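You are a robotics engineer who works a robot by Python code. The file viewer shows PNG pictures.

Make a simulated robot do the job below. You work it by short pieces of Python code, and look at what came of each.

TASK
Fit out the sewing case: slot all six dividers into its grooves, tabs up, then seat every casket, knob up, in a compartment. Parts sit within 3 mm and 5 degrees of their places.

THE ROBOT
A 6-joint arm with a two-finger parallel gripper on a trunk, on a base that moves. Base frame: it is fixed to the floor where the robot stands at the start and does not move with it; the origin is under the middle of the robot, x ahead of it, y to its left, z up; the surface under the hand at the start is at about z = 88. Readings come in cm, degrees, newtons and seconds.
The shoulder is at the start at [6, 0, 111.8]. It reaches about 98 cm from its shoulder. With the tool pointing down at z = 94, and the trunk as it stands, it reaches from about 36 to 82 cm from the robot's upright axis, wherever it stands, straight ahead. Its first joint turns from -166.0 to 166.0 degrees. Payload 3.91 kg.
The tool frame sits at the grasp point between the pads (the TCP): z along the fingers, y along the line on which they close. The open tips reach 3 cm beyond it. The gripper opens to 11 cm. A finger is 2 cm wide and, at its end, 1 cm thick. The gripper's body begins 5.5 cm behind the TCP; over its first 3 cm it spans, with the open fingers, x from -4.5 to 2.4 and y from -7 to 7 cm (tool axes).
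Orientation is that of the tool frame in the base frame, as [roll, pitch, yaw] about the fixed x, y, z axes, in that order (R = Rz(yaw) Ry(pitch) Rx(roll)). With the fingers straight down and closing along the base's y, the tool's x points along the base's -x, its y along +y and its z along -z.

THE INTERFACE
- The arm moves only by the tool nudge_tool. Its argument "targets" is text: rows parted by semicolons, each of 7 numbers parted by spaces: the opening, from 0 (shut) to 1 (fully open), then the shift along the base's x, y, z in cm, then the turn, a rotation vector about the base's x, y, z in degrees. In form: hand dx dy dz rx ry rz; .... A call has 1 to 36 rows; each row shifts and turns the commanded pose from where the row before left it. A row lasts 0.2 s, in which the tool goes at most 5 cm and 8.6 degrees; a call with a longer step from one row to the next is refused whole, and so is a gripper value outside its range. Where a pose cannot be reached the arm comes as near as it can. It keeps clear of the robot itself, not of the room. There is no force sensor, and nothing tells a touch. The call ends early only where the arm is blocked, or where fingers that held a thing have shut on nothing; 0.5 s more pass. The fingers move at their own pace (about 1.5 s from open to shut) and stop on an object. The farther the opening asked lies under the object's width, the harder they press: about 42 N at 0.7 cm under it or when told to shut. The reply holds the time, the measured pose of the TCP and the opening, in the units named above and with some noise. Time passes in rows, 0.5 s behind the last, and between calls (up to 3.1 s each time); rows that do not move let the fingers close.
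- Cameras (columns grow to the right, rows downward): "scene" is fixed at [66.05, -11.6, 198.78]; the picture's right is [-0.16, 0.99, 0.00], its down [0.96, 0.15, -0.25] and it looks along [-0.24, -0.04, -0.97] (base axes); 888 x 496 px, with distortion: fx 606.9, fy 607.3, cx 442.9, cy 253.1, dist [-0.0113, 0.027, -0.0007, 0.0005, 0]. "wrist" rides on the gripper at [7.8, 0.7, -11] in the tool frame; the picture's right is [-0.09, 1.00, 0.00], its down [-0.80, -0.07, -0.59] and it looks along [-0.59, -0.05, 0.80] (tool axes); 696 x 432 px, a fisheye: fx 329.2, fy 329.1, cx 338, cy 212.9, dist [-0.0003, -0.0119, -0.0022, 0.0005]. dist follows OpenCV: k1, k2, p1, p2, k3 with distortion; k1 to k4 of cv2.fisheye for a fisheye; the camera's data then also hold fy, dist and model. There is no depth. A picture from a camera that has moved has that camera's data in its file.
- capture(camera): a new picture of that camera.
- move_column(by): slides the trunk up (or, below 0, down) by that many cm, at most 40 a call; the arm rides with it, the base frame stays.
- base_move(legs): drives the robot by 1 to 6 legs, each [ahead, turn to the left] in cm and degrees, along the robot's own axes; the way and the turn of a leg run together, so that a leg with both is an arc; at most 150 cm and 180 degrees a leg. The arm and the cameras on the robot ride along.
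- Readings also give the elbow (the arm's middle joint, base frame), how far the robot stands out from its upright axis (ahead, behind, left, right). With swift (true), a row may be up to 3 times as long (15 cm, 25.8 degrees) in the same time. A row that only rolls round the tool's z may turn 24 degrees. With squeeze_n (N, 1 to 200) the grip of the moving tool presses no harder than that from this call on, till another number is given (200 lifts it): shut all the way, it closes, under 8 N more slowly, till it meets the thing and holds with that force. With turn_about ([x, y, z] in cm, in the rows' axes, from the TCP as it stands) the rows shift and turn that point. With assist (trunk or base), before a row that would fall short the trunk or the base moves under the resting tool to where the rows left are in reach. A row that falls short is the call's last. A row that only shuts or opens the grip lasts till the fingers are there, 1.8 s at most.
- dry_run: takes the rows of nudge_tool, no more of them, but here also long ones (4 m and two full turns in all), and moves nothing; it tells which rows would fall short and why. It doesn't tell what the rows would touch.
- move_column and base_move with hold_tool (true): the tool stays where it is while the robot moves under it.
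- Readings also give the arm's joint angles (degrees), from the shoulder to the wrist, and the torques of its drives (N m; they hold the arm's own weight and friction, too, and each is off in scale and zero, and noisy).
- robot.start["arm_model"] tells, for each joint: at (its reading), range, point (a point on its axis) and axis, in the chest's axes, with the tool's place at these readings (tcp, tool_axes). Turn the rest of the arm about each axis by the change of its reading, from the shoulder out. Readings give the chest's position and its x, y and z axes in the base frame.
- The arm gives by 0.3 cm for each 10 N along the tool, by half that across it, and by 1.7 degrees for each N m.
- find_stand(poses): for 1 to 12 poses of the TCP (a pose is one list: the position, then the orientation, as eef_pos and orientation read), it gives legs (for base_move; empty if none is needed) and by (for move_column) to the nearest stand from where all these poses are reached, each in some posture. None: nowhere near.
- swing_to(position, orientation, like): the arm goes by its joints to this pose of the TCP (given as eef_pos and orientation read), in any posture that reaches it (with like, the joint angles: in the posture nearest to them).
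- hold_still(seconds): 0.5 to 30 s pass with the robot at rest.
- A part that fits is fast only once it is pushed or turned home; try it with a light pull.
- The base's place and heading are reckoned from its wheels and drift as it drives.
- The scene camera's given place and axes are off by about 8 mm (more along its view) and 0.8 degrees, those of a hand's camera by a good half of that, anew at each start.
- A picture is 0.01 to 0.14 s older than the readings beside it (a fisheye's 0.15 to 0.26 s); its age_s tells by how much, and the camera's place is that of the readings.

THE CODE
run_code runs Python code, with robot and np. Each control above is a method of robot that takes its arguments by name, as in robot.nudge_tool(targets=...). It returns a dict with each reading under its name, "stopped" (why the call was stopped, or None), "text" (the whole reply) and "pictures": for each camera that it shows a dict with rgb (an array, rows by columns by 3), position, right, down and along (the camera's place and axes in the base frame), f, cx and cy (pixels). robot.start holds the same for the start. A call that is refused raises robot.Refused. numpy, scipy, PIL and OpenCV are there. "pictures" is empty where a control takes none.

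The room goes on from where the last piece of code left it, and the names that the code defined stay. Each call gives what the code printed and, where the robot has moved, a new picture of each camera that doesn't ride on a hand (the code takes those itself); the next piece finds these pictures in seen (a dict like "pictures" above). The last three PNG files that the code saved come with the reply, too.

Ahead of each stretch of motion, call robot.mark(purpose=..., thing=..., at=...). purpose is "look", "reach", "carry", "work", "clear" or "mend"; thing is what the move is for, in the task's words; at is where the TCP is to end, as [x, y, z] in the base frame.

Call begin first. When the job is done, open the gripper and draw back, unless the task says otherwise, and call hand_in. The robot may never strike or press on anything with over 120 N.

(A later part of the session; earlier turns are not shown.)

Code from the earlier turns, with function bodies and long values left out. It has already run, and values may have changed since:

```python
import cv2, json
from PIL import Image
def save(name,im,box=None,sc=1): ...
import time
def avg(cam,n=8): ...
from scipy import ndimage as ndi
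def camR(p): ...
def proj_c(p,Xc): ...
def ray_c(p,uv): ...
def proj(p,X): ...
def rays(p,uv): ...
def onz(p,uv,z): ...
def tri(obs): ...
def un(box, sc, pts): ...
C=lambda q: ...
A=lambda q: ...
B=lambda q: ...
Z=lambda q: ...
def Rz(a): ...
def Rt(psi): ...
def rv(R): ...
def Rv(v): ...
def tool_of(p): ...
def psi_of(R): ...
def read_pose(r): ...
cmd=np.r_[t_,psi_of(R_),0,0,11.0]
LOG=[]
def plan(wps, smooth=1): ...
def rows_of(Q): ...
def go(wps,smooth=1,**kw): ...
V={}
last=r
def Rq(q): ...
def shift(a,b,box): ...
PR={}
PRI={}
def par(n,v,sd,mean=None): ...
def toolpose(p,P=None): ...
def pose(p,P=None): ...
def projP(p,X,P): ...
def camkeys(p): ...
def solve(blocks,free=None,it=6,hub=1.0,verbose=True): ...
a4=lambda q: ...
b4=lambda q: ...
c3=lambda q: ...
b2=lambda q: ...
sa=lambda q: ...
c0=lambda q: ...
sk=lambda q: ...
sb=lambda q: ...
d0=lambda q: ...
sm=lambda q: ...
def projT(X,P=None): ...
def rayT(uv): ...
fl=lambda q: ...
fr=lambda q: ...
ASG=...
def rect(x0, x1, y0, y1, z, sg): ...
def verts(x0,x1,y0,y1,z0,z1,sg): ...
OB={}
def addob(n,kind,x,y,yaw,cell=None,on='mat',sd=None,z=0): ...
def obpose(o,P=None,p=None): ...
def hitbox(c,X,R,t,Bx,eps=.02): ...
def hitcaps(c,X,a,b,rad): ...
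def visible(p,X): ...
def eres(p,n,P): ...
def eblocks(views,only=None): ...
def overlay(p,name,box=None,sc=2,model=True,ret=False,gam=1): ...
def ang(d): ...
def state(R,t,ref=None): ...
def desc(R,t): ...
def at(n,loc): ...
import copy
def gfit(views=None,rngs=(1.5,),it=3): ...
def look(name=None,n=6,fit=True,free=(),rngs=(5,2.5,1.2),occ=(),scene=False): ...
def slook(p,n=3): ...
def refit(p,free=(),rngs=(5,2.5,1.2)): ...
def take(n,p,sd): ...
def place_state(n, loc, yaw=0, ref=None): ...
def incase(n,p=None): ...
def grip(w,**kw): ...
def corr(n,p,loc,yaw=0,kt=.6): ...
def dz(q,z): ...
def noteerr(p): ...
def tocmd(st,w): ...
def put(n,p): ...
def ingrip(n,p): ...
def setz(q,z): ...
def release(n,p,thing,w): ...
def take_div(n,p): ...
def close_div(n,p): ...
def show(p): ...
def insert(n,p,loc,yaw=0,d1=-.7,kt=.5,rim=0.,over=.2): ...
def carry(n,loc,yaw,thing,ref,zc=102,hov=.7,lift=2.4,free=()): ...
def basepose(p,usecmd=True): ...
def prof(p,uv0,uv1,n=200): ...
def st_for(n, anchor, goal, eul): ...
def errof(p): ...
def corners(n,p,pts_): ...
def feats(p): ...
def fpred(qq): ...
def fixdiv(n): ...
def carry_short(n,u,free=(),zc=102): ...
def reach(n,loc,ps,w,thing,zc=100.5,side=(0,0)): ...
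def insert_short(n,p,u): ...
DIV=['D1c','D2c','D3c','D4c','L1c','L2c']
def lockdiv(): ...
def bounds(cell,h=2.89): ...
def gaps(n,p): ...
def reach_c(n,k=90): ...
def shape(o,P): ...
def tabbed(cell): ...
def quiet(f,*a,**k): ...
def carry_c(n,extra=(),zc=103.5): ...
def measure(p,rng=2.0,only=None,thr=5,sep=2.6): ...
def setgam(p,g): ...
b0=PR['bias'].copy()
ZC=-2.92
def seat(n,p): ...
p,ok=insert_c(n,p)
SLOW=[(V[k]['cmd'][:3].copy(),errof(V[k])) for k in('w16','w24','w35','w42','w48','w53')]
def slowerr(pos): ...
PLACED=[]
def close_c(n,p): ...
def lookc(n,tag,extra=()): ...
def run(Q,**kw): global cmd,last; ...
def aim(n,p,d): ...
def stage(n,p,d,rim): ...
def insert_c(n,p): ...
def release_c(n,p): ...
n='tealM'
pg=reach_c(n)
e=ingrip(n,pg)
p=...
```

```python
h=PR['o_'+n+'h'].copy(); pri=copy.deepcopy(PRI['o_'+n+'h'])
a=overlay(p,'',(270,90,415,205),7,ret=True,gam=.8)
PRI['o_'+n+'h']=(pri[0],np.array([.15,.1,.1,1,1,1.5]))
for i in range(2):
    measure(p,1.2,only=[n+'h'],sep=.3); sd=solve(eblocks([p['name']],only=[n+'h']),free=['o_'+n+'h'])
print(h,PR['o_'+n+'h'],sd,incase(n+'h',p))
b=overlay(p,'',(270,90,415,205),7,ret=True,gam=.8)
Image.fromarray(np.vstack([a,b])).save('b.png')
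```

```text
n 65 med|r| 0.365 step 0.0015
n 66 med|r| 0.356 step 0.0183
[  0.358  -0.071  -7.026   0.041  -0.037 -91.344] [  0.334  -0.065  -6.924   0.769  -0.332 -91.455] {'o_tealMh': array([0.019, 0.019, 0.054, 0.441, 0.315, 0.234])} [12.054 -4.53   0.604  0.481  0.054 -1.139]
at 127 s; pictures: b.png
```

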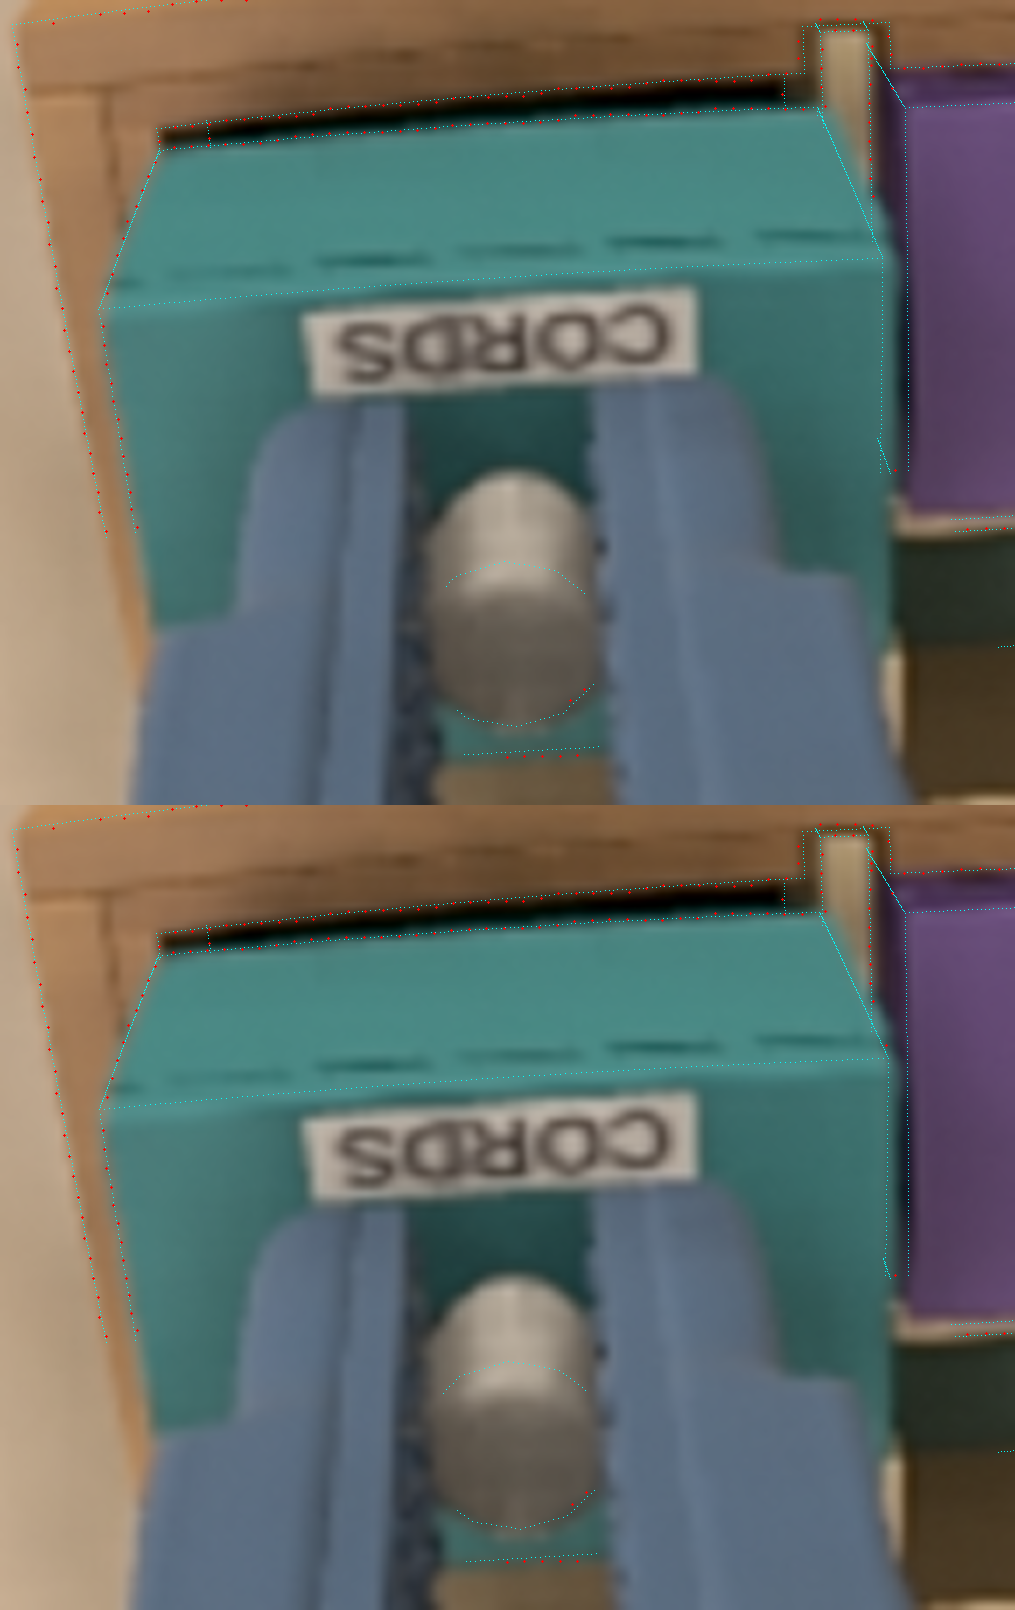

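```python
def meas_held(p,n,rng):
    E,_=shape(OB[n],PR); R,t=obpose(OB[n],PR,p); c=pose(p)[1]; co=(c-t)@R
    A_=E[:,:3]@R.T+t; B_=E[:,3:6]@R.T+t; L=np.linalg.norm(proj(p,A_)-proj(p,B_),axis=1)
    d=E[:,3:5]-E[:,:2]; out=(d[:,1]*(co[0]-E[:,0])-d[:,0]*(co[1]-E[:,1]))>0
    ei=[];tt=[]
    for i,l in enumerate(L):
        if E[i,6]==9 or (E[i,6]==2 and out[i]): continue
        m=int((l-5)//2)+1 if l>5 else 1; ei+=[i]*m; tt+=list(.5+(np.arange(m)-(m-1)/2)*2/l)
    ei=np.array(ei);tt=np.array(tt); X=A_[ei]+(B_-A_)[ei]*tt[:,None]; ok=visible(p,X); ei,tt,X=ei[ok],tt[ok],X[ok]
    uv=proj(p,X); tg=proj(p,X+(B_-A_)[ei]*1e-3)-uv; tg/=np.linalg.norm(tg,axis=1)[:,None]; nr=np.c_[tg[:,1],-tg[:,0]]
    cen=np.where((ei>=12)[:,None],proj(p,R@[0,0,5.06]+t),proj(p,R@[0,0,2.5]+t)); sg=np.sign(((uv-cen)*nr).sum(1)); nr=nr*sg[:,None]
    ss=np.arange(-rng-.5,rng+.51,.125)
    Pq=uv[:,None,None]+nr[:,None,None]*ss[None,:,None,None]+tg[:,None,None]*np.array([-1,0,1.])[None,None,:,None]
    I=np.stack([ndi.map_coordinates(k,[Pq[...,1],Pq[...,0]],prefilter=False,mode='nearest').mean(2) for k in p['_co']],-1)
    G=I[:,8:]-I[:,:-8]; s2=ss[4:-4]; mag=np.sqrt((G**2).mean(2)); lum=G@np.array([.45,.45,.1])
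    keep=[];off=[];pol=[]
    for i in range(len(ei)):
        m=mag[i]; pk=np.where((m[1:-1]>m[:-2])&(m[1:-1]>=m[2:])&(m[1:-1]>max(3.5,.4*m.max())))[0]
        if len(pk): j=pk[0]+1; keep.append(i); off.append(s2[j]); pol.append(lum[i,j]/m[j])
    k=np.array(keep); cnt=np.bincount(ei[k],minlength=len(E))
    p['meas'][n]=dict(ei=ei[k],tt=tt[k],uv=uv[k]+nr[k]*np.array(off)[:,None],nr=nr[k],pol=np.array(pol),wt=np.clip(np.sqrt(5/cnt[ei[k]]),0,.7))
_measure2=measure
def measure(p,rng=2.0,only=None,thr=5,sep=2.6):
    _measure2(p,rng,only,thr,sep)
    if p['model']=='fisheye':
        for n in p['obs']:
            if OB[n]['kind']=='cask' and OB[n]['on']=='tool' and (not only or n in only): meas_held(p,n,min(max(rng,2),4.5))
HSD=np.array([.12,.03,.12,.25,.25,1.5])
PRI['o_'+n+'h']=(pri[0],HSD); PR['o_'+n+'h'][:]=pri[0]
refit(p,[n+'h'],(4,3,2,1.2)); print(incase(n+'h',p),gaps(n+'h',p))
a=overlay(p,'',(250,90,435,205),6,ret=True,gam=.8)
k='o_purpleLh'; PRI[k]=(PRI[k][0],HSD); refit(V['w52'],['purpleLh'],(4,2,1.2))
b=overlay(V['w52'],'',(250,90,435,205),6,ret=True,gam=.8)
Image.fromarray(np.vstack([a,b])).save('b.png')
```

```text
n 1389 med|r| 0.228 step 0.0006
w56 cam-cmd [-0.19  0.14 -0.04  0.17  0.45  0.34] fit-cmd [-0.07 -0.11 -0.2   0.16  0.44  0.43] sd [0.01 0.01 0.01 0.02 0.03 0.01]
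   tealMh [  0.262  -0.009  -6.759   0.484  -0.033 -91.279] [0.009 0.01  0.018 0.178 0.179 0.267]
[11.999 -4.601  0.77   0.198  0.354 -0.964] [ 0.054  0.066 -0.05   0.178]
n 1534 med|r| 0.253 step 0.0018
w52 cam-cmd [-0.17  0.19  0.11  0.17 -0.08  0.04] fit-cmd [-0.26  0.03  0.04  0.03 -0.15  0.06] sd [0.01 0.   0.   0.02 0.03 0.01]
   purpleLh [  0.208  -0.011  -6.794   0.681   0.086 -90.379] [0.009 0.009 0.015 0.168 0.198 0.177]
at 127 s; pictures: b.png
```

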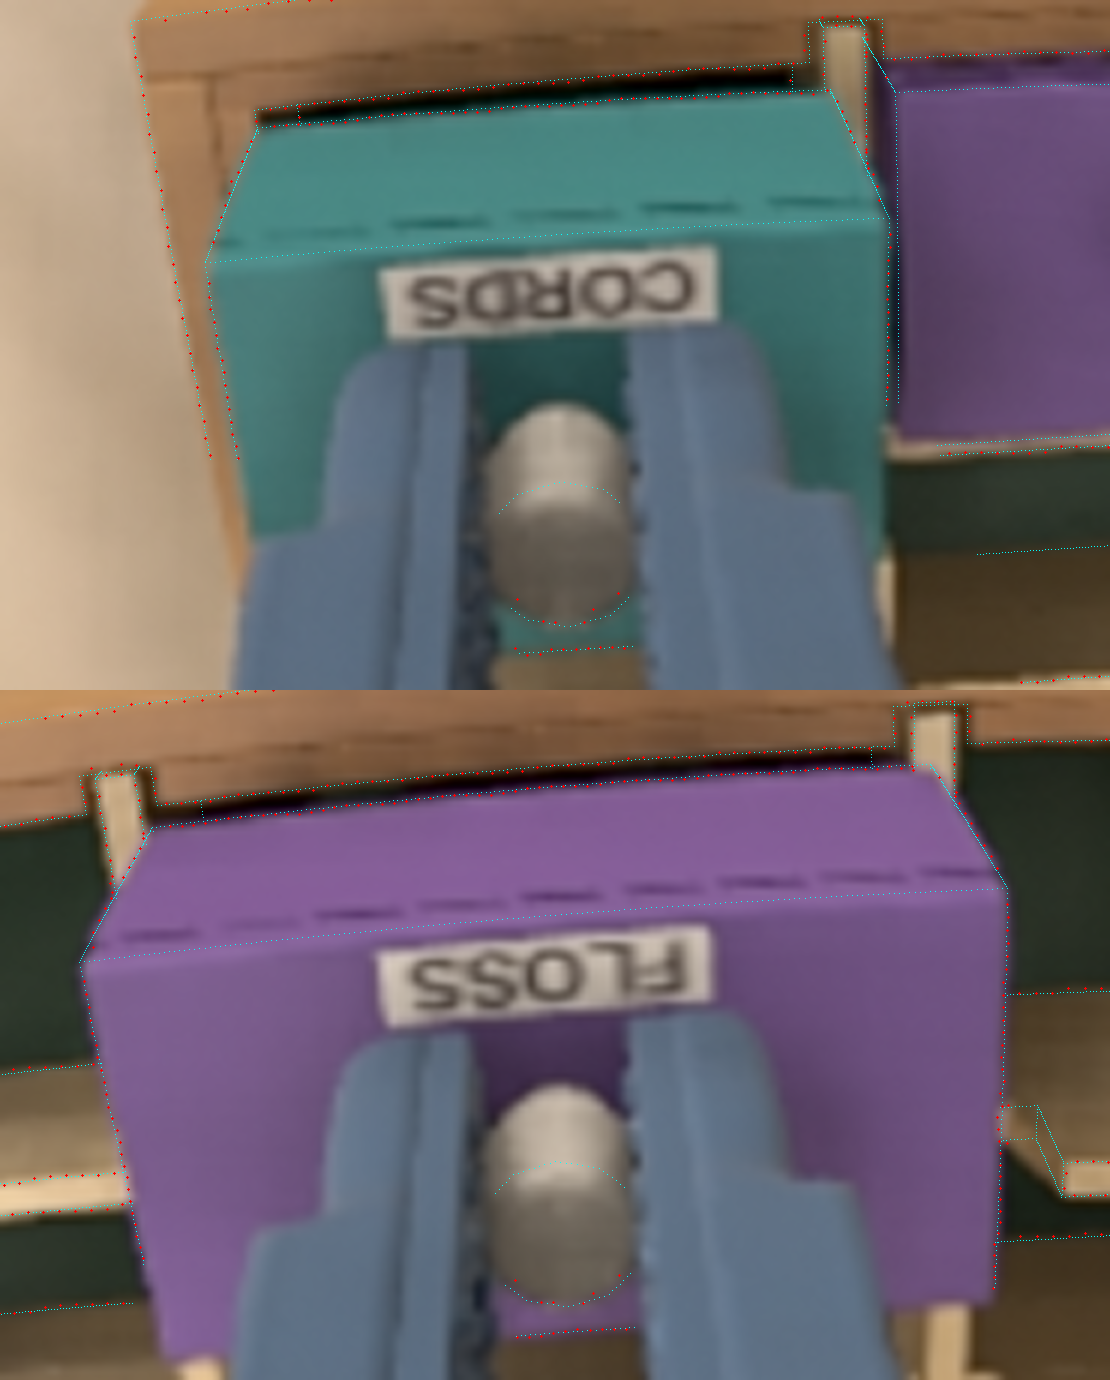

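```python
def close_c(n,p):
    e=ingrip(n,p); quiet(take,n,p,HSD)
    sh=np.array([e[0] if abs(e[0])>.3 else 0,e[1],0])
    move=abs(e[1])>.13 or abs(e[0])>.3
    for a in (PR['o_'+n+'h'],PRI['o_'+n+'h'][0]): a[0]-=sh[0]; a[1]=-.01; a[2]+=.06
    if move:
        q=cmd.copy(); q[:3]+=Rz(cmd[3])@sh; q[6]=2.2; q2=q.copy(); q2[6]=0
        r=run(np.array([cmd,q,q2]))
    else: r=grip(0)
    return .8<r['width']<1.45 and not r['stopped']
ZC=-2.87
p,ok=insert_c(n,p); print(ok); overlay(p,'b.png',(160,20,540,260),3)
```

```text
t 128.6 rows 7 cmd [ 55.44 -63.92  98.81  50.19] read-cmd [-0.18 -0.05  0.14] w 1.1 
stage w57 pose [11.98 -4.55 -0.29  0.62  0.04  0.03] gaps [0.08 0.12 0.04 0.19] res {'tealMh': (0.19, 65), 'case': (0.13, 386)} err [-0.19 -0.13  0.11  0.19  0.01 -0.4 ]
    dtq [-0.1  1.3 -0.2 -0.6  0.  -0.1 -0. ] OK
 t 130.1 rows 6 cmd [ 55.48 -63.89  96.14  50.16] read-cmd [-0.42 -0.05  0.16] w 1.1 
home w58 pose [11.92 -4.56 -2.83  0.72 -0.05  0.05] gaps [0.03 0.17 0.03 0.19] res {'tealMh': (0.28, 50), 'case': (0.18, 432)} err [-0.29 -0.13  0.25  0.24 -0.08 -0.51]
    dtq [ 1.7  1.9 -0.1  1.1 -0.5 -0.4  0. ]
True
at 130 s; pictures: scene, b.png
```

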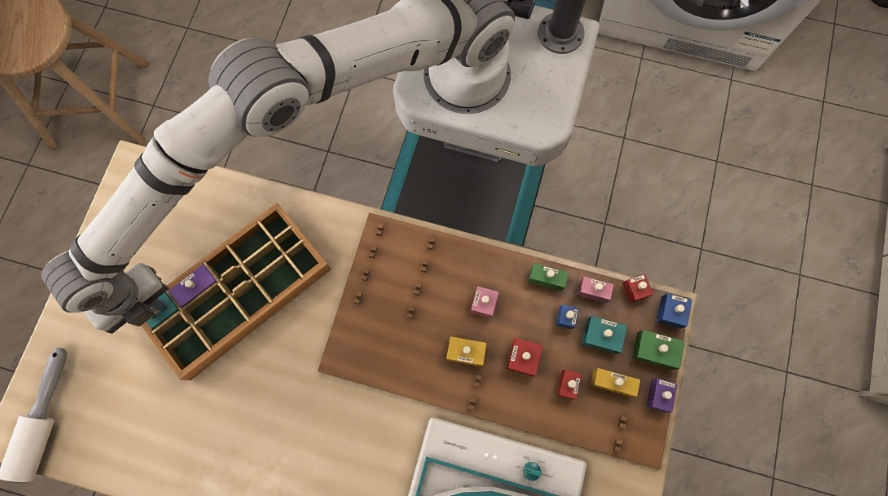

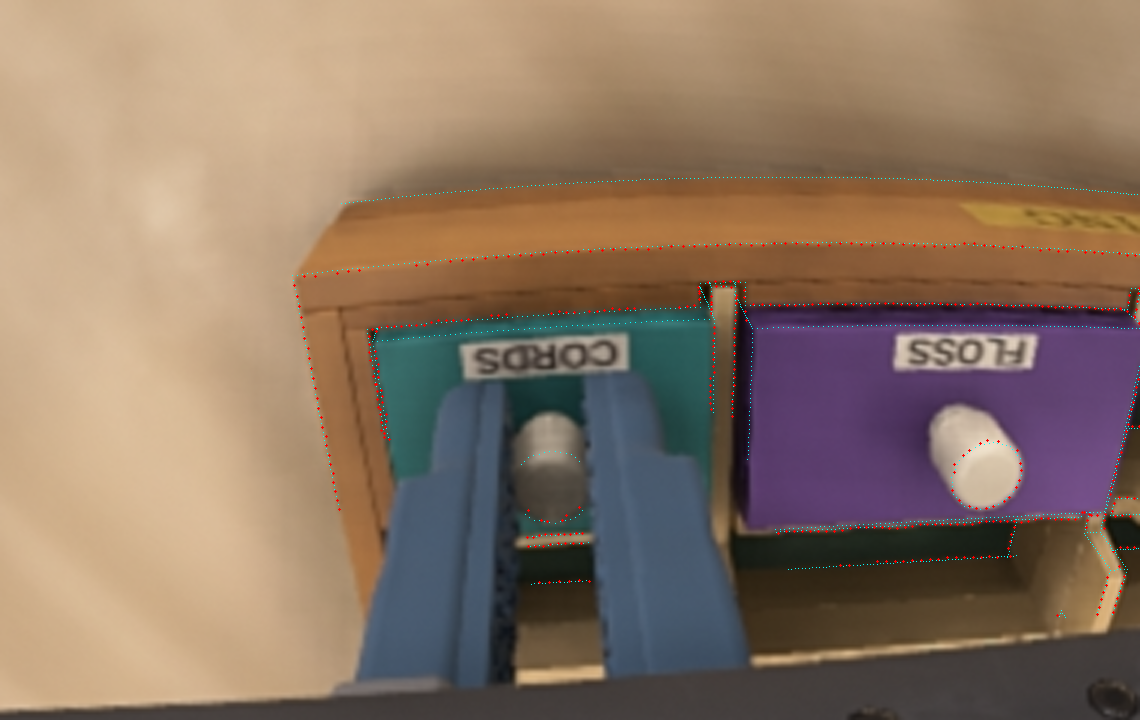

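```python
def aim(n,p,d):
    loc=bounds(ASG[n]).mean(1); e0=incase(n+'h',p)
    tg=corr(n,p,[*loc,d],0,.5 if np.abs(e0[3:5]).max()>.9 else 0); de=errof(p)-slowerr(cmd)
    tg[:2]+=np.clip(.2*de[:2],-.03,.03); tg[2]+=.6*de[2]
    return tg,np.abs(loc-e0[:2]).max()
def carry_c(n,extra=(),zc=103.3):
    cell=ASG[n]; loc=bounds(cell).mean(1); hov=1.9 if tabbed(cell) else .62
    st=place_state(n,[*loc,hov],0); tg=tocmd(st,0); tg[2]=st[2]-slowerr(tg)[2]
    robot.mark(purpose='carry',thing='casket',at=(tg[:3]+[0,0,ZC-hov]).tolist())
    r=go([(setz(cmd,zc),2.8),(setz(tg,max(zc,tg[2]+2.9)),4.9),(dz(tg,.7),1.4),(tg,.36)])
    if r['stopped'] or r['width']<.8: raise RuntimeError('carry failed')
    p=lookc(n,'hover',extra); noteerr(p); return p
def stage(n,p,d,rim):
    tg,c=aim(n,p,d); z0=incase(n+'h',p)[2]
    if c>.11 and z0>rim+.3:
        r=go([(dz(tg,min(z0-.1,rim+.33)-d),.25)]); p=lookc(n,'near'); SLOW.append((cmd[:3].copy(),errof(p)))
        tg,c=aim(n,p,d); z0=incase(n+'h',p)[2]
    tq0=np.array(last['joint torques'])
    a=dz(tg,min(z0-.05,rim+.35)-d); a[2]=min(a[2],cmd[2]-.03)
    r=go([(a,.3),(tg,.36)])
    p=lookc(n,'stage'); e=incase(n+'h',p); dt=np.array(r['joint torques'])-tq0
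    ok=not r['stopped'] and e[2]<rim-.27 and dt[1]<2.5 and abs(dt[0])<2.5
    print('    dtq',np.round(dt,1),'OK' if ok else 'NOT ENTERED')
    if ok: SLOW.append((cmd[:3].copy(),errof(p)))
    return p,ok
def cycle(nn,k=90):
    global n,p,pg,ph,ok
    assert ok
    release_c(n,p); ok=False; n=nn; print('=====',n,ASG[n])
    pg=p=quiet(reach_c,n,k); e=ingrip(n,pg); print('in grip',np.round(e,2),last['stopped']); ims=[overlay(pg,'',(230,75,460,215),4,ret=True,gam=.8)]
    if np.abs(e[:2]).max()<.6 and abs(e[2]+6.85)<.35 and not last['stopped'] and close_c(n,pg):
        ph=p=carry_c(n,PLACED[-1:]); ims.append(overlay(p,'',(230,75,460,215),4,ret=True,gam=.8))
        d=PR['o_'+n+'h']-PRI['o_'+n+'h'][0]; res=np.abs(eres(p,n+'h',PR))
        if abs(d[0])<.2 and abs(d[1])<.04 and abs(d[2])<.3 and abs(d[5])<4 and np.percentile(res,80)<.8 and np.median(np.abs(eres(p,'case',PR)))<.35:
            p,ok=insert_c(n,p); ims.append(overlay(p,'',(230,75,460,215),4,ret=True,gam=.8))
        else: print('CHECK FIT',d,np.percentile(res,80))
    Image.fromarray(np.vstack(ims)).save(n+'.png'); print('RESULT',n,ok); return ok
cycle('redL')
```

```text
t 130.6 rows 1 cmd [ 55.48 -63.89  96.14  50.16] read-cmd [-0.45 -0.08  0.15] w 2.09 
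===== redL (4, 2)
in grip [  0.35   0.03  -7.05   0.31  -0.18 -89.97] None
 t 136.0 rows 2 cmd [53.32  1.27 95.35 83.37] read-cmd [-0.26 -0.17  0.08] w 1.12 
 t 140.8 rows 22 cmd [ 61.09 -57.33 100.01  49.05] read-cmd [-0.21  0.12 -0.03] w 1.12 
hover w60 pose [11.9   3.78  0.74  0.23 -0.06  0.86] gaps [-0.03  0.16 -0.18  0.29] res {'redLh': (0.26, 123), 'case': (0.16, 421)} err [-0.19 -0.1  -0.1   0.39  0.06  0.06]
    hand [ -0.04  -0.01  -6.71   0.78  -0.24 -89.51]
     tealMc [11.94 -4.55 -2.91 -0.02  0.02 -0.  ] [0.06 0.16 0.05 0.18]
 t 142.2 rows 5 cmd [ 61.29 -57.22  99.5   48.18] read-cmd [-0.18 -0.02 -0.12] w 1.12 
near w61 pose [11.94  3.97  0.35  0.2   0.02 -0.15] gaps [0.03 0.15 0.05 0.13] res {'redLh': (0.13, 123), 'case': (0.16, 423)} err [-0.22 -0.08  0.01  0.25  0.13  0.09]
 t 143.8 rows 6 cmd [ 61.34 -57.24  98.53  48.33] read-cmd [-0.29 -0.03 -0.11] w 1.12 
stage w62 pose [12.06  3.95 -0.66  0.28  0.2  -0.02] gaps [0.18 0.04 0.05 0.15] res {'redLh': (0.17, 73), 'case': (0.15, 425)} err [-0.18 -0.18 -0.03  0.22  0.32  0.  ]
    dtq [-0.8 -0.6 -0.1  0.5 -0.2 -0.2  0.2] OK
 t 144.9 rows 5 cmd [ 61.33 -57.18  96.22  48.36] read-cmd [-0.39  0.02  0.09] w 1.12 
home w63 pose [11.98  3.98 -2.66  0.23 -0.03 -0.13] gaps [0.09 0.11 0.06 0.12] res {'redLh': (0.18, 62), 'case': (0.16, 440)} err [-0.23 -0.15  0.28  0.09  0.08  0.06]
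    dtq [ 0.5  4.1  0.1  1.7  0.3 -0.1 -0.1]
RESULT redL False
at 145 s; pictures: scene, redL.png
```

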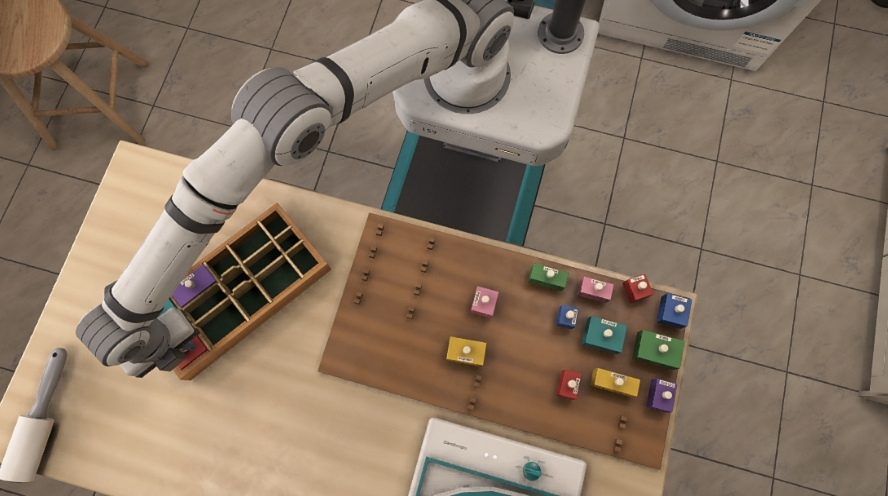

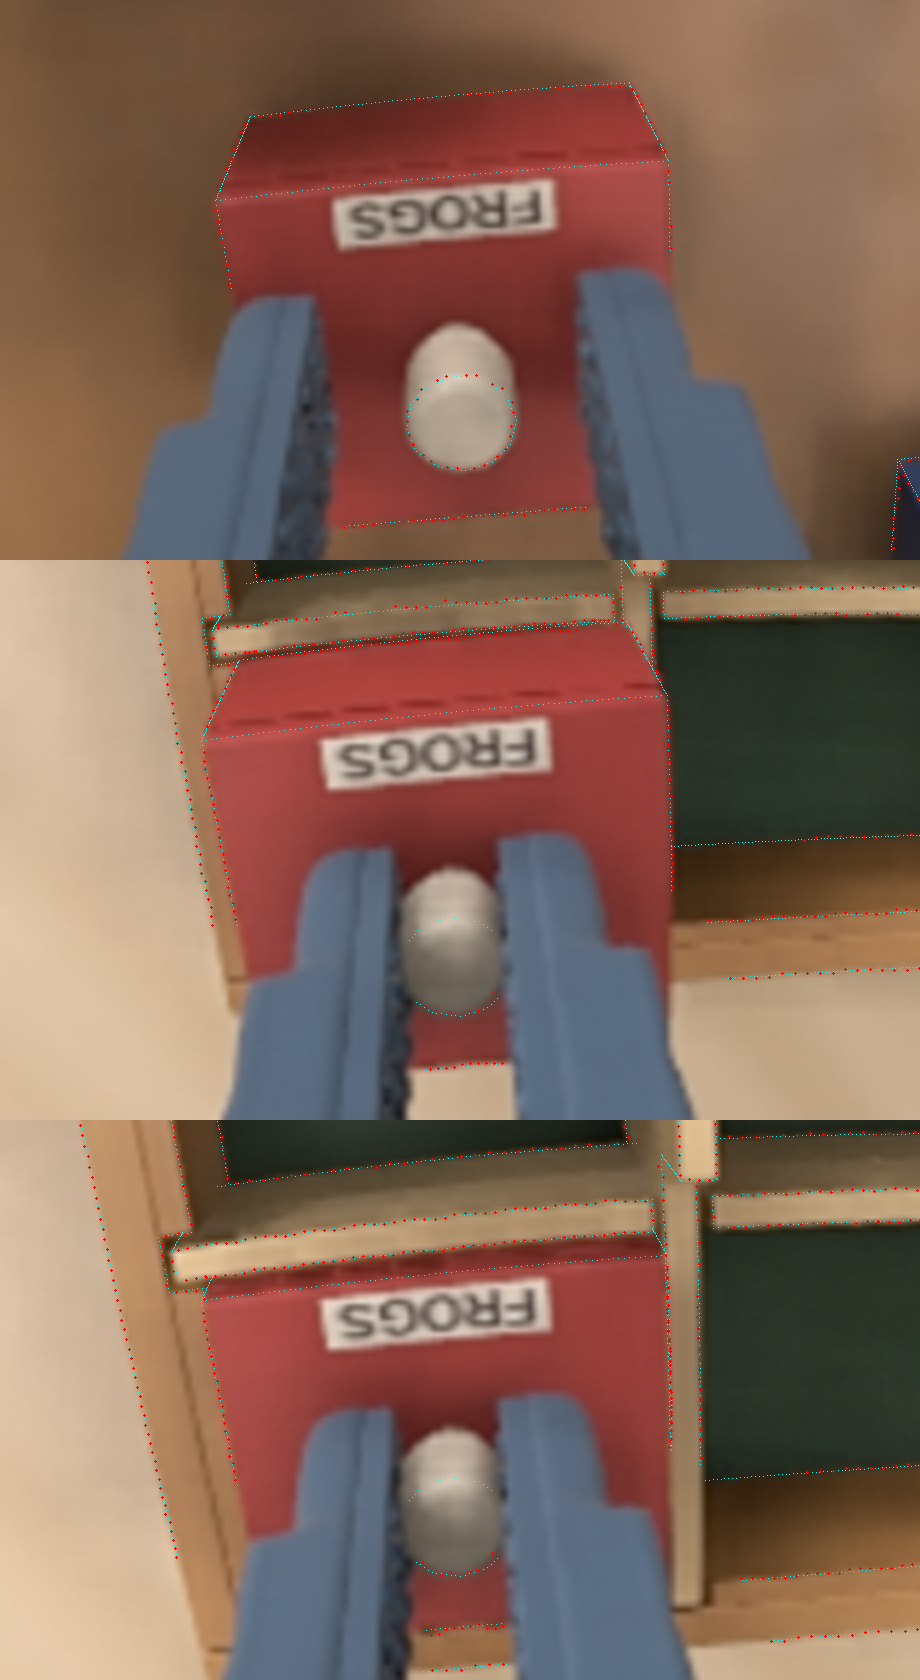

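```python
def rect_top(p,nm,half=(1.6,.55),res=.02):
    R,t=obpose(OB[nm],PR,p); b=PR['cw'][OB[nm]['cell'][1]]/2; best=None
    for sg in(-1,1):
        xs=np.arange(-half[0],half[0],res); ys=sg*(b-.62)+np.arange(-half[1],half[1],res); X,Y=np.meshgrid(xs,ys)
        uv=proj(p,np.c_[X.ravel(),Y.ravel(),np.full(X.size,PR['ck'][0])]@R.T+t)
        I=ndi.map_coordinates(p['rgb'].min(2).astype(float),[uv[:,1],uv[:,0]],order=3).reshape(X.shape).astype(np.float32)
        if best is None or I.std()>best.std(): best=I
    return best
for nm,a,b in(('purpleL','w51','w52'),('tealM','w55','w56'),('redL',pg['name'],ph['name'])):
    I0=rect_top(V[a],nm); I1=rect_top(V[b],nm+'h'); M=np.eye(2,3,dtype=np.float32)
    c,M=cv2.findTransformECC(I0,I1,M,cv2.MOTION_AFFINE,(3,200,1e-7),None,1)
    print(nm,round(c,3),M.ravel(),'pre',ingrip(nm,V[a])[2],'hand',PR['o_'+nm+'h'][2],'hand by label',PR['o_'+nm+'h'][2]+(M[0,0]-1)*14.5)
qs=slook(p,2)
for k in('purpleLc','tealMc'):
    keep=copy.deepcopy(PRI['o_'+k]); PRI['o_'+k][1][2]=.3
    vs=['w60','w61','w62','w63']+(['w56','w57','w58'] if k[0]=='p' else [])
    sd=solve(eblocks(vs,only=[k]),free=['o_'+k]); print(k,incase(k),sd); PRI['o_'+k]=keep
overlay(p,'b.png',(200,0,600,240),3.2)
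```

```text
purpleL 0.93 [ 1.002 -0.004 -0.537  0.002  0.979  1.411] pre -6.899651391002117 hand -6.793833333776472 hand by label -6.763495821283338
tealM 0.922 [1.003 0.    0.741 0.003 0.973 2.116] pre -7.029012424272587 hand -6.758935333944579 hand by label -6.719704510427733
redL 0.975 [ 0.999 -0.011  0.792 -0.004  0.997  1.418] pre -7.050502735185002 hand -6.706100730226956 hand by label -6.723364470528089
n 117 med|r| 0.476 step 0.0057
purpleLc [ 4.894 -4.387 -2.882  0.455 -0.212  0.342] {'o_purpleLc': array([0.013, 0.015, 0.016, 0.201, 0.193, 0.09 ])}
n 105 med|r| 0.152 step 0.001
tealMc [11.94  -4.55  -2.897 -0.015  0.024  0.047] {'o_tealMc': array([0.023, 0.031, 0.229, 0.288, 0.292, 0.135])}
at 145 s; pictures: b.png
```

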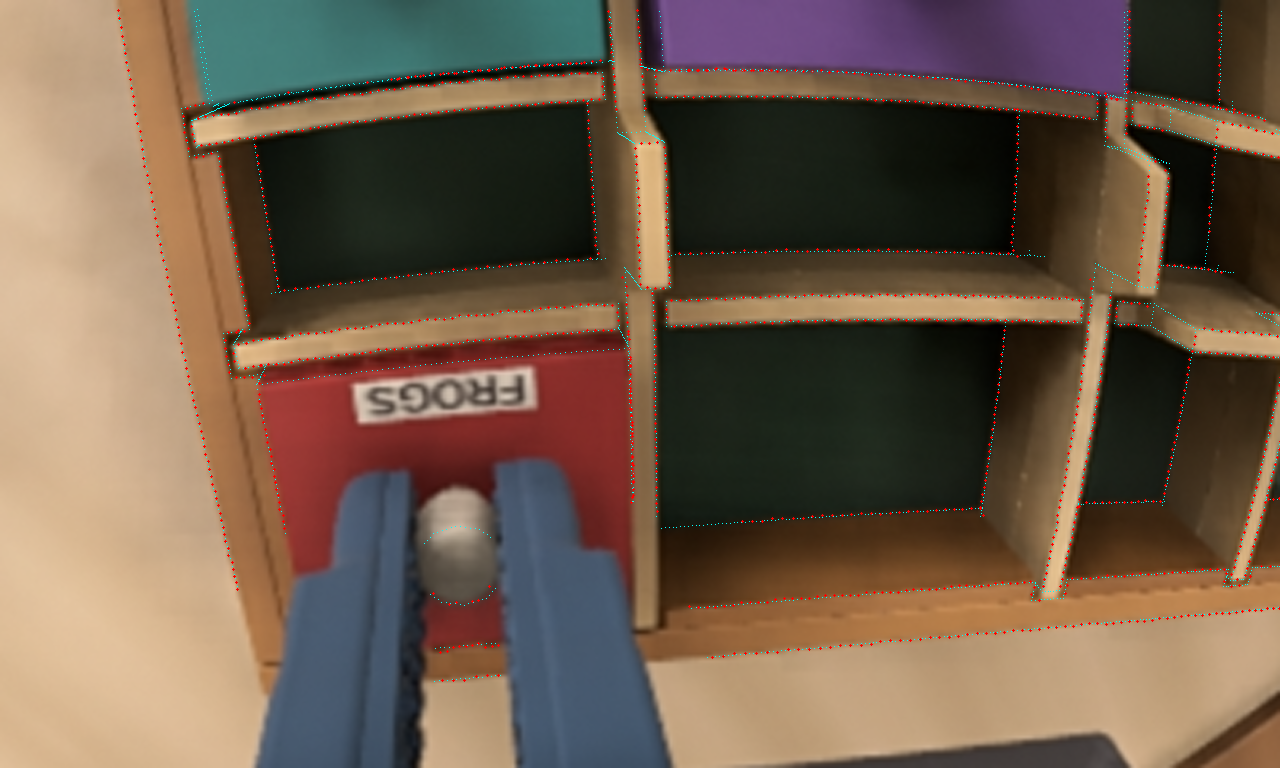

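```python
print([V[k]['age_s'] for k in('w60','w61','w62','w63')])
def go(wps,smooth=1,hold=0,**kw):
    Q=plan(wps,smooth); return run(np.r_[Q,np.repeat(Q[-1:],hold,0)],**kw)
def reach(n,loc,ps,w,thing,zc=100.5,side=(0,0)):
    g=tocmd(np.r_[at(n,loc),ps,0,0],w); g[2]=at(n,loc)[2]+.1
    robot.mark(purpose='reach',thing=thing,at=g[:3].tolist())
    r=go([(setz(cmd,zc),2.3),(setz(g,zc),4.9),(g,1.9)],hold=2)
    p=look(n=4,rngs=(8,4,2,1.2)); print('in grip',ingrip(n,p)); noteerr(p); return p
def carry_c(n,extra=(),zc=103.3):
    cell=ASG[n]; loc=bounds(cell).mean(1); hov=1.95 if tabbed(cell) else .7
    st=place_state(n,[*loc,hov],0); tg=tocmd(st,0); tg[2]=st[2]+.05
    robot.mark(purpose='carry',thing='casket',at=(tg[:3]+[0,0,ZC-hov]).tolist())
    r=go([(setz(cmd,zc),2.8),(setz(tg,max(zc,tg[2]+2.9)),4.9),(dz(tg,.5),1.5),(tg,.5)],hold=2)
    if r['stopped'] or r['width']<.8: raise RuntimeError('carry failed')
    p=lookc(n,'hover',extra); noteerr(p); return p
def aim(n,p,d):
    loc=bounds(ASG[n]).mean(1); e0=incase(n+'h',p)
    tg=corr(n,p,[*loc,d],0,.5 if np.abs(e0[3:5]).max()>.9 else 0)
    return tg,np.abs(loc-e0[:2]).max()
def stage(n,p,d,rim):
    tg,c=aim(n,p,d); z0=incase(n+'h',p)[2]
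    if c>.15 and z0>rim+.3:
        r=go([(dz(tg,min(z0-.1,rim+.36)-d),.3)],hold=1); p=lookc(n,'near')
        tg,c=aim(n,p,d); z0=incase(n+'h',p)[2]
    tq0=np.array(last['joint torques'])
    a=dz(tg,min(z0-.05,rim+.35)-d); a[2]=min(a[2],cmd[2]-.03)
    r=go([(a,.3),(tg,.36)],hold=1)
    p=lookc(n,'stage'); e=incase(n+'h',p); dt=np.array(r['joint torques'])-tq0
    ok=not r['stopped'] and e[2]<rim-.3 and dt[1]<2.5 and abs(dt[0])<2.5
    print('    dtq',np.round(dt,1),'OK' if ok else 'NOT ENTERED')
    return p,ok
def seat(n,p):
    loc=bounds(ASG[n],1.5).mean(1); e=incase(n+'h',p); tq0=np.array(last['joint torques'])
    tg=corr(n,p,[*(loc*.7+e[:2]*.3),ZC-.08],0,0)
    r=go([(tg,.85)],hold=1)
    p=lookc(n,'home'); e=incase(n+'h',p); print('    dtq',np.round(np.array(r['joint torques'])-tq0,1))
    return p,(e[2]<ZC+.22 and not r['stopped'])
ok=True
cycle('pinkS')
```

```text
[0.194, 0.183, 0.189, 0.176]
 t 145.7 rows 1 cmd [ 61.33 -57.18  96.22  48.36] read-cmd [-0.4   0.01  0.07] w 2.08 
===== pinkS (4, 1)
in grip [ -0.08  -0.01  -6.74   0.06  -0.19 -89.97] None
 t 151.6 rows 1 cmd [39.37 12.14 95.51 -6.51] read-cmd [-0.07  0.11 -0.14] w 1.1 
 t 156.9 rows 26 cmd [ 58.23 -60.65 101.14  49.01] read-cmd [-0.18 -0.01 -0.11] w 1.1 
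hover w66 pose [12.05 -0.63  1.91  0.33 -0.09 -0.65] gaps [ 0.14  0.03 -0.1   0.23] res {'pinkSh': (0.22, 102), 'case': (0.15, 542)} err [-0.14 -0.21 -0.08  0.26 -0.04 -0.22]
    hand [ -0.09  -0.02  -6.68   0.28  -0.17 -90.85]
     redLc [12.06  4.05 -2.89 -0.06  0.16 -0.12] [0.15 0.04 0.13 0.05]
 t 158.0 rows 5 cmd [ 58.3  -60.49 100.86  49.66] read-cmd [-0.23 -0.04  0.04] w 1.1 
near w67 pose [11.94 -0.48  1.7   0.3  -0.06 -0.14] gaps [0.04 0.15 0.07 0.1 ] res {'pinkSh': (0.19, 101), 'case': (0.16, 547)} err [-0.17 -0.18 -0.03  0.11 -0.01 -0.19]
 t 159.7 rows 7 cmd [ 58.35 -60.51  99.85  49.81] read-cmd [-0.21  0.09  0.02] w 1.1 
stage w68 pose [12.15 -0.41  0.68  0.32 -0.04 -0.15] gaps [ 0.26 -0.06  0.15  0.03] res {'pinkSh': (0.22, 101), 'case': (0.16, 535)} err [-0.02 -0.24 -0.03 -0.03  0.01 -0.21]
    dtq [ 0.5 -0.1  0.1  0.5  0.  -0.1 -0.1] OK
 t 160.7 rows 5 cmd [ 58.19 -60.45  99.53  49.96] read-cmd [-0.07 -0.11 -0.05] w 1.1 
near w69 pose [11.94 -0.47  0.35  0.32 -0.01 -0.15] gaps [0.05 0.15 0.09 0.09] res {'pinkSh': (0.3, 99), 'case': (0.15, 526)} err [-0.06 -0.21 -0.04 -0.18  0.04 -0.22]
 t 162.2 rows 7 cmd [ 58.23 -60.49  98.58  50.11] read-cmd [-0.22 -0.09 -0.08] w 1.1 
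stage w70 pose [11.89 -0.49 -0.51  0.28 -0.07  0.35] gaps [0.02 0.2  0.06 0.1 ] res {'pinkSh': (0.36, 55), 'case': (0.16, 481)} err [-0.15 -0.15  0.05  0.17 -0.02 -0.17]
    dtq [-0.2  0.1 -0.1  0.6  0.  -0.  -0. ] OK
 t 163.5 rows 6 cmd [ 58.29 -60.53  96.14  49.76] read-cmd [-0.25 -0.16  0.31] w 1.1 
home w71 pose [11.97 -0.54 -2.75  0.35 -0.02 -0.19] gaps [0.09 0.12 0.03 0.17] res {'pinkSh': (0.44, 38), 'case': (0.19, 420)} err [-0.19 -0.21  0.25 -0.02  0.03 -0.25]
    dtq [ 0.1  2.9  0.   0.8 -0.3  0.2  0.1]
RESULT pinkS True
at 164 s; pictures: scene, pinkS.png
```

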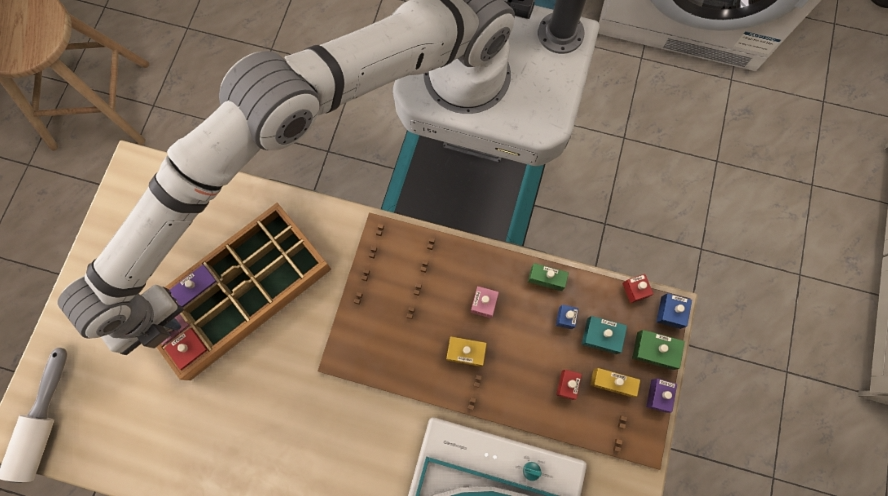

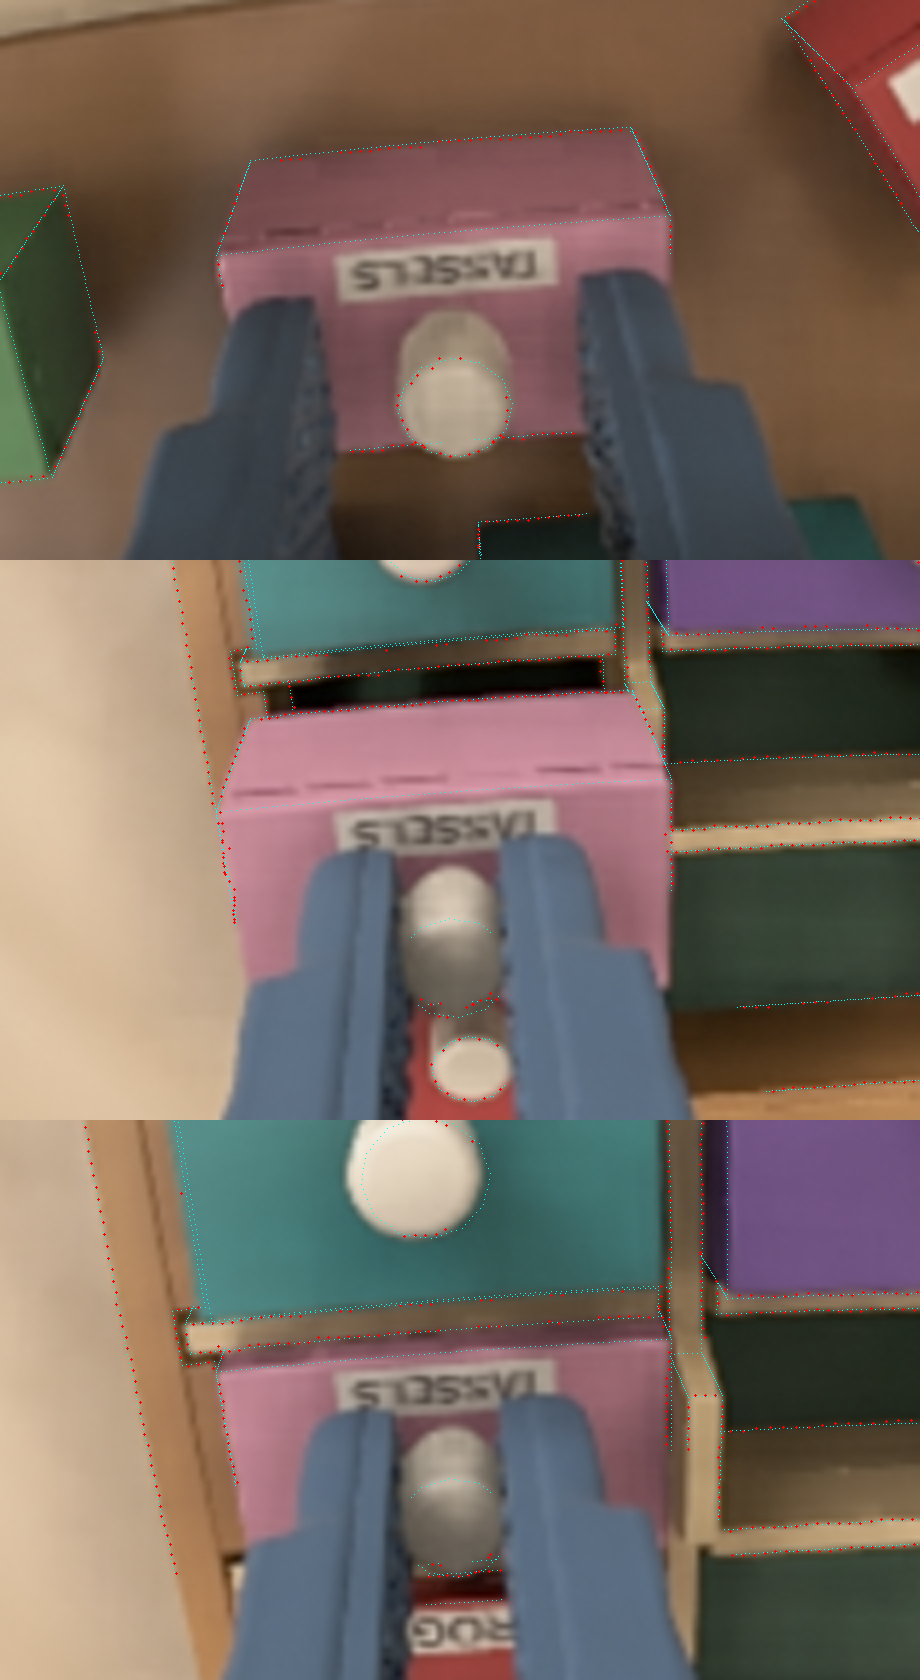

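```python
def lockc(sdxy=.1):
    for k in PLACED:
        q=PR['o_'+k]; PRI['o_'+k]=(np.r_[q[:2],.09,0,0,q[5]],np.array([sdxy,sdxy,.04,.2,.2,.7]))
def joint(vs,rngs=(3,2,1.2),more=()):
    for rng in rngs:
        for v in vs: measure(V[v],rng)
        sd=solve(eblocks(vs),free=['v_'+v for v in vs if v[0]=='w']+['o_'+k for k in DIV+PLACED]+list(more),it=4,hub=max(1,rng),verbose=False); lockdiv(); lockc()
    return sd
lockc(); vs=['w66','w67','w68','w69','w70','w71']; t=time.time(); sd=joint(vs); print(time.time()-t)
for v in vs: print(v,np.round(incase('pinkSh',V[v]),2),np.round(gaps('pinkSh',V[v]),2),np.round(errof(V[v]),2),{k:round(float(np.median(np.abs(eres(V[v],k,PR)))),2) for k in V[v]['meas']})
for k in DIV: print(k,incase(k))
for k in PLACED: print(k,incase(k),gaps(k,None))
overlay(V['w68'],'b.png',(200,0,650,250),3)
```

```text
12.075077056884766
w66 [12.04 -0.63  1.91  0.33 -0.1  -0.66] [ 0.15  0.04 -0.1   0.23] [-0.14 -0.2  -0.09  0.25 -0.05 -0.22] {'case': 0.16, 'greenS': 0.16, 'pinkM': 0.25, 'blueS': 0.22, 'redS': 0.27, 'blueM': 0.15, 'tealL': 0.36, 'greenL': 0.33, 'L1c': 0.17, 'L2c': 0.19, 'D4c': 0.36, 'D3c': 0.14, 'D2c': 0.1, 'D1c': 0.15, 'purpleLc': 0.18, 'tealMc': 0.12, 'redLc': 0.25, 'pinkSh': 0.19}
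w67 [11.93 -0.48  1.7   0.32 -0.08 -0.15] [0.06 0.16 0.07 0.11] [-0.19 -0.18 -0.02  0.1  -0.03 -0.21] {'case': 0.15, 'greenS': 0.13, 'pinkM': 0.29, 'blueS': 0.12, 'redS': 0.18, 'blueM': 0.21, 'tealL': 0.55, 'greenL': 0.29, 'L1c': 0.17, 'L2c': 0.19, 'D4c': 0.19, 'D3c': 0.14, 'D2c': 0.12, 'D1c': 0.13, 'purpleLc': 0.16, 'tealMc': 0.12, 'redLc': 0.26, 'pinkSh': 0.19}
w68 [12.14 -0.41  0.68  0.33 -0.06 -0.16] [ 0.26 -0.05  0.15  0.03] [-0.03 -0.24 -0.02 -0.04 -0.01 -0.22] {'case': 0.15, 'greenS': 0.21, 'pinkM': 0.26, 'blueS': 0.23, 'redS': 0.16, 'blueM': 0.24, 'tealL': 0.42, 'greenL': 0.33, 'L1c': 0.18, 'L2c': 0.16, 'D4c': 0.21, 'D3c': 0.14, 'D2c': 0.09, 'D1c': 0.14, 'purpleLc': 0.15, 'tealMc': 0.1, 'redLc': 0.26, 'pinkSh': 0.22}
w69 [11.93 -0.47  0.36  0.34 -0.04 -0.16] [0.05 0.17 0.09 0.09] [-0.07 -0.2  -0.03 -0.19  0.01 -0.23] {'case': 0.15, 'greenS': 0.2, 'pinkM': 0.26, 'blueS': 0.14, 'redS': 0.21, 'blueM': 0.19, 'tealL': 0.38, 'greenL': 0.45, 'L1c': 0.17, 'L2c': 0.19, 'D4c': 0.19, 'D3c': 0.14, 'D2c': 0.11, 'D1c': 0.14, 'purpleLc': 0.14, 'tealMc': 0.14, 'redLc': 0.19, 'pinkSh': 0.3}
w70 [11.89 -0.49 -0.5   0.29 -0.09  0.35] [0.01 0.2  0.06 0.11] [-0.16 -0.15  0.06  0.16 -0.04 -0.18] {'case': 0.15, 'greenS': 0.19, 'pinkM': 0.24, 'blueS': 0.13, 'redS': 0.16, 'blueM': 0.25, 'tealL': 0.27, 'greenL': 0.33, 'L1c': 0.2, 'L2c': 0.19, 'D4c': 0.26, 'D3c': 0.12, 'D2c': 0.1, 'D1c': 0.13, 'purpleLc': 0.22, 'tealMc': 0.19, 'redLc': 0.17, 'pinkSh': 0.36}
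w71 [11.97 -0.54 -2.74  0.32 -0.02 -0.18] [0.09 0.12 0.01 0.16] [-0.18 -0.21  0.26 -0.02  0.03 -0.21] {'case': 0.17, 'greenS': 0.22, 'pinkM': 0.33, 'blueS': 0.25, 'redS': 0.09, 'blueM': 0.18, 'tealL': 0.41, 'greenL': 0.15, 'L1c': 0.22, 'L2c': 0.18, 'D4c': 0.21, 'D3c': 0.15, 'D2c': 0.09, 'D1c': 0.17, 'purpleLc': 0.22, 'tealMc': 0.15, 'pinkSh': 0.44}
D1c [-10.998  -0.103  -2.909  -1.073   0.     89.901]
D2c [-3.983 -0.057 -2.909 -0.987  0.    89.941]
D3c [ 0.962 -0.21  -2.909 -0.491  0.    89.958]
D4c [ 8.988 -0.    -2.909 -0.315  0.    90.076]
L1c [-0.038 -2.229 -2.909  0.084  0.     0.091]
L2c [-0.04   1.25  -2.909 -0.348  0.     0.069]
purpleLc [ 4.878 -4.38  -2.841  0.723 -0.039 -0.002] [0.039 0.196 0.217 0.005]
tealMc [12.087 -4.562 -2.843  0.09  -0.274 -0.144] [0.202 0.006 0.028 0.191]
redLc [12.06   4.065 -2.902  0.044 -0.005  0.294] [0.179 0.025 0.131 0.027]
at 164 s; pictures: b.png
```

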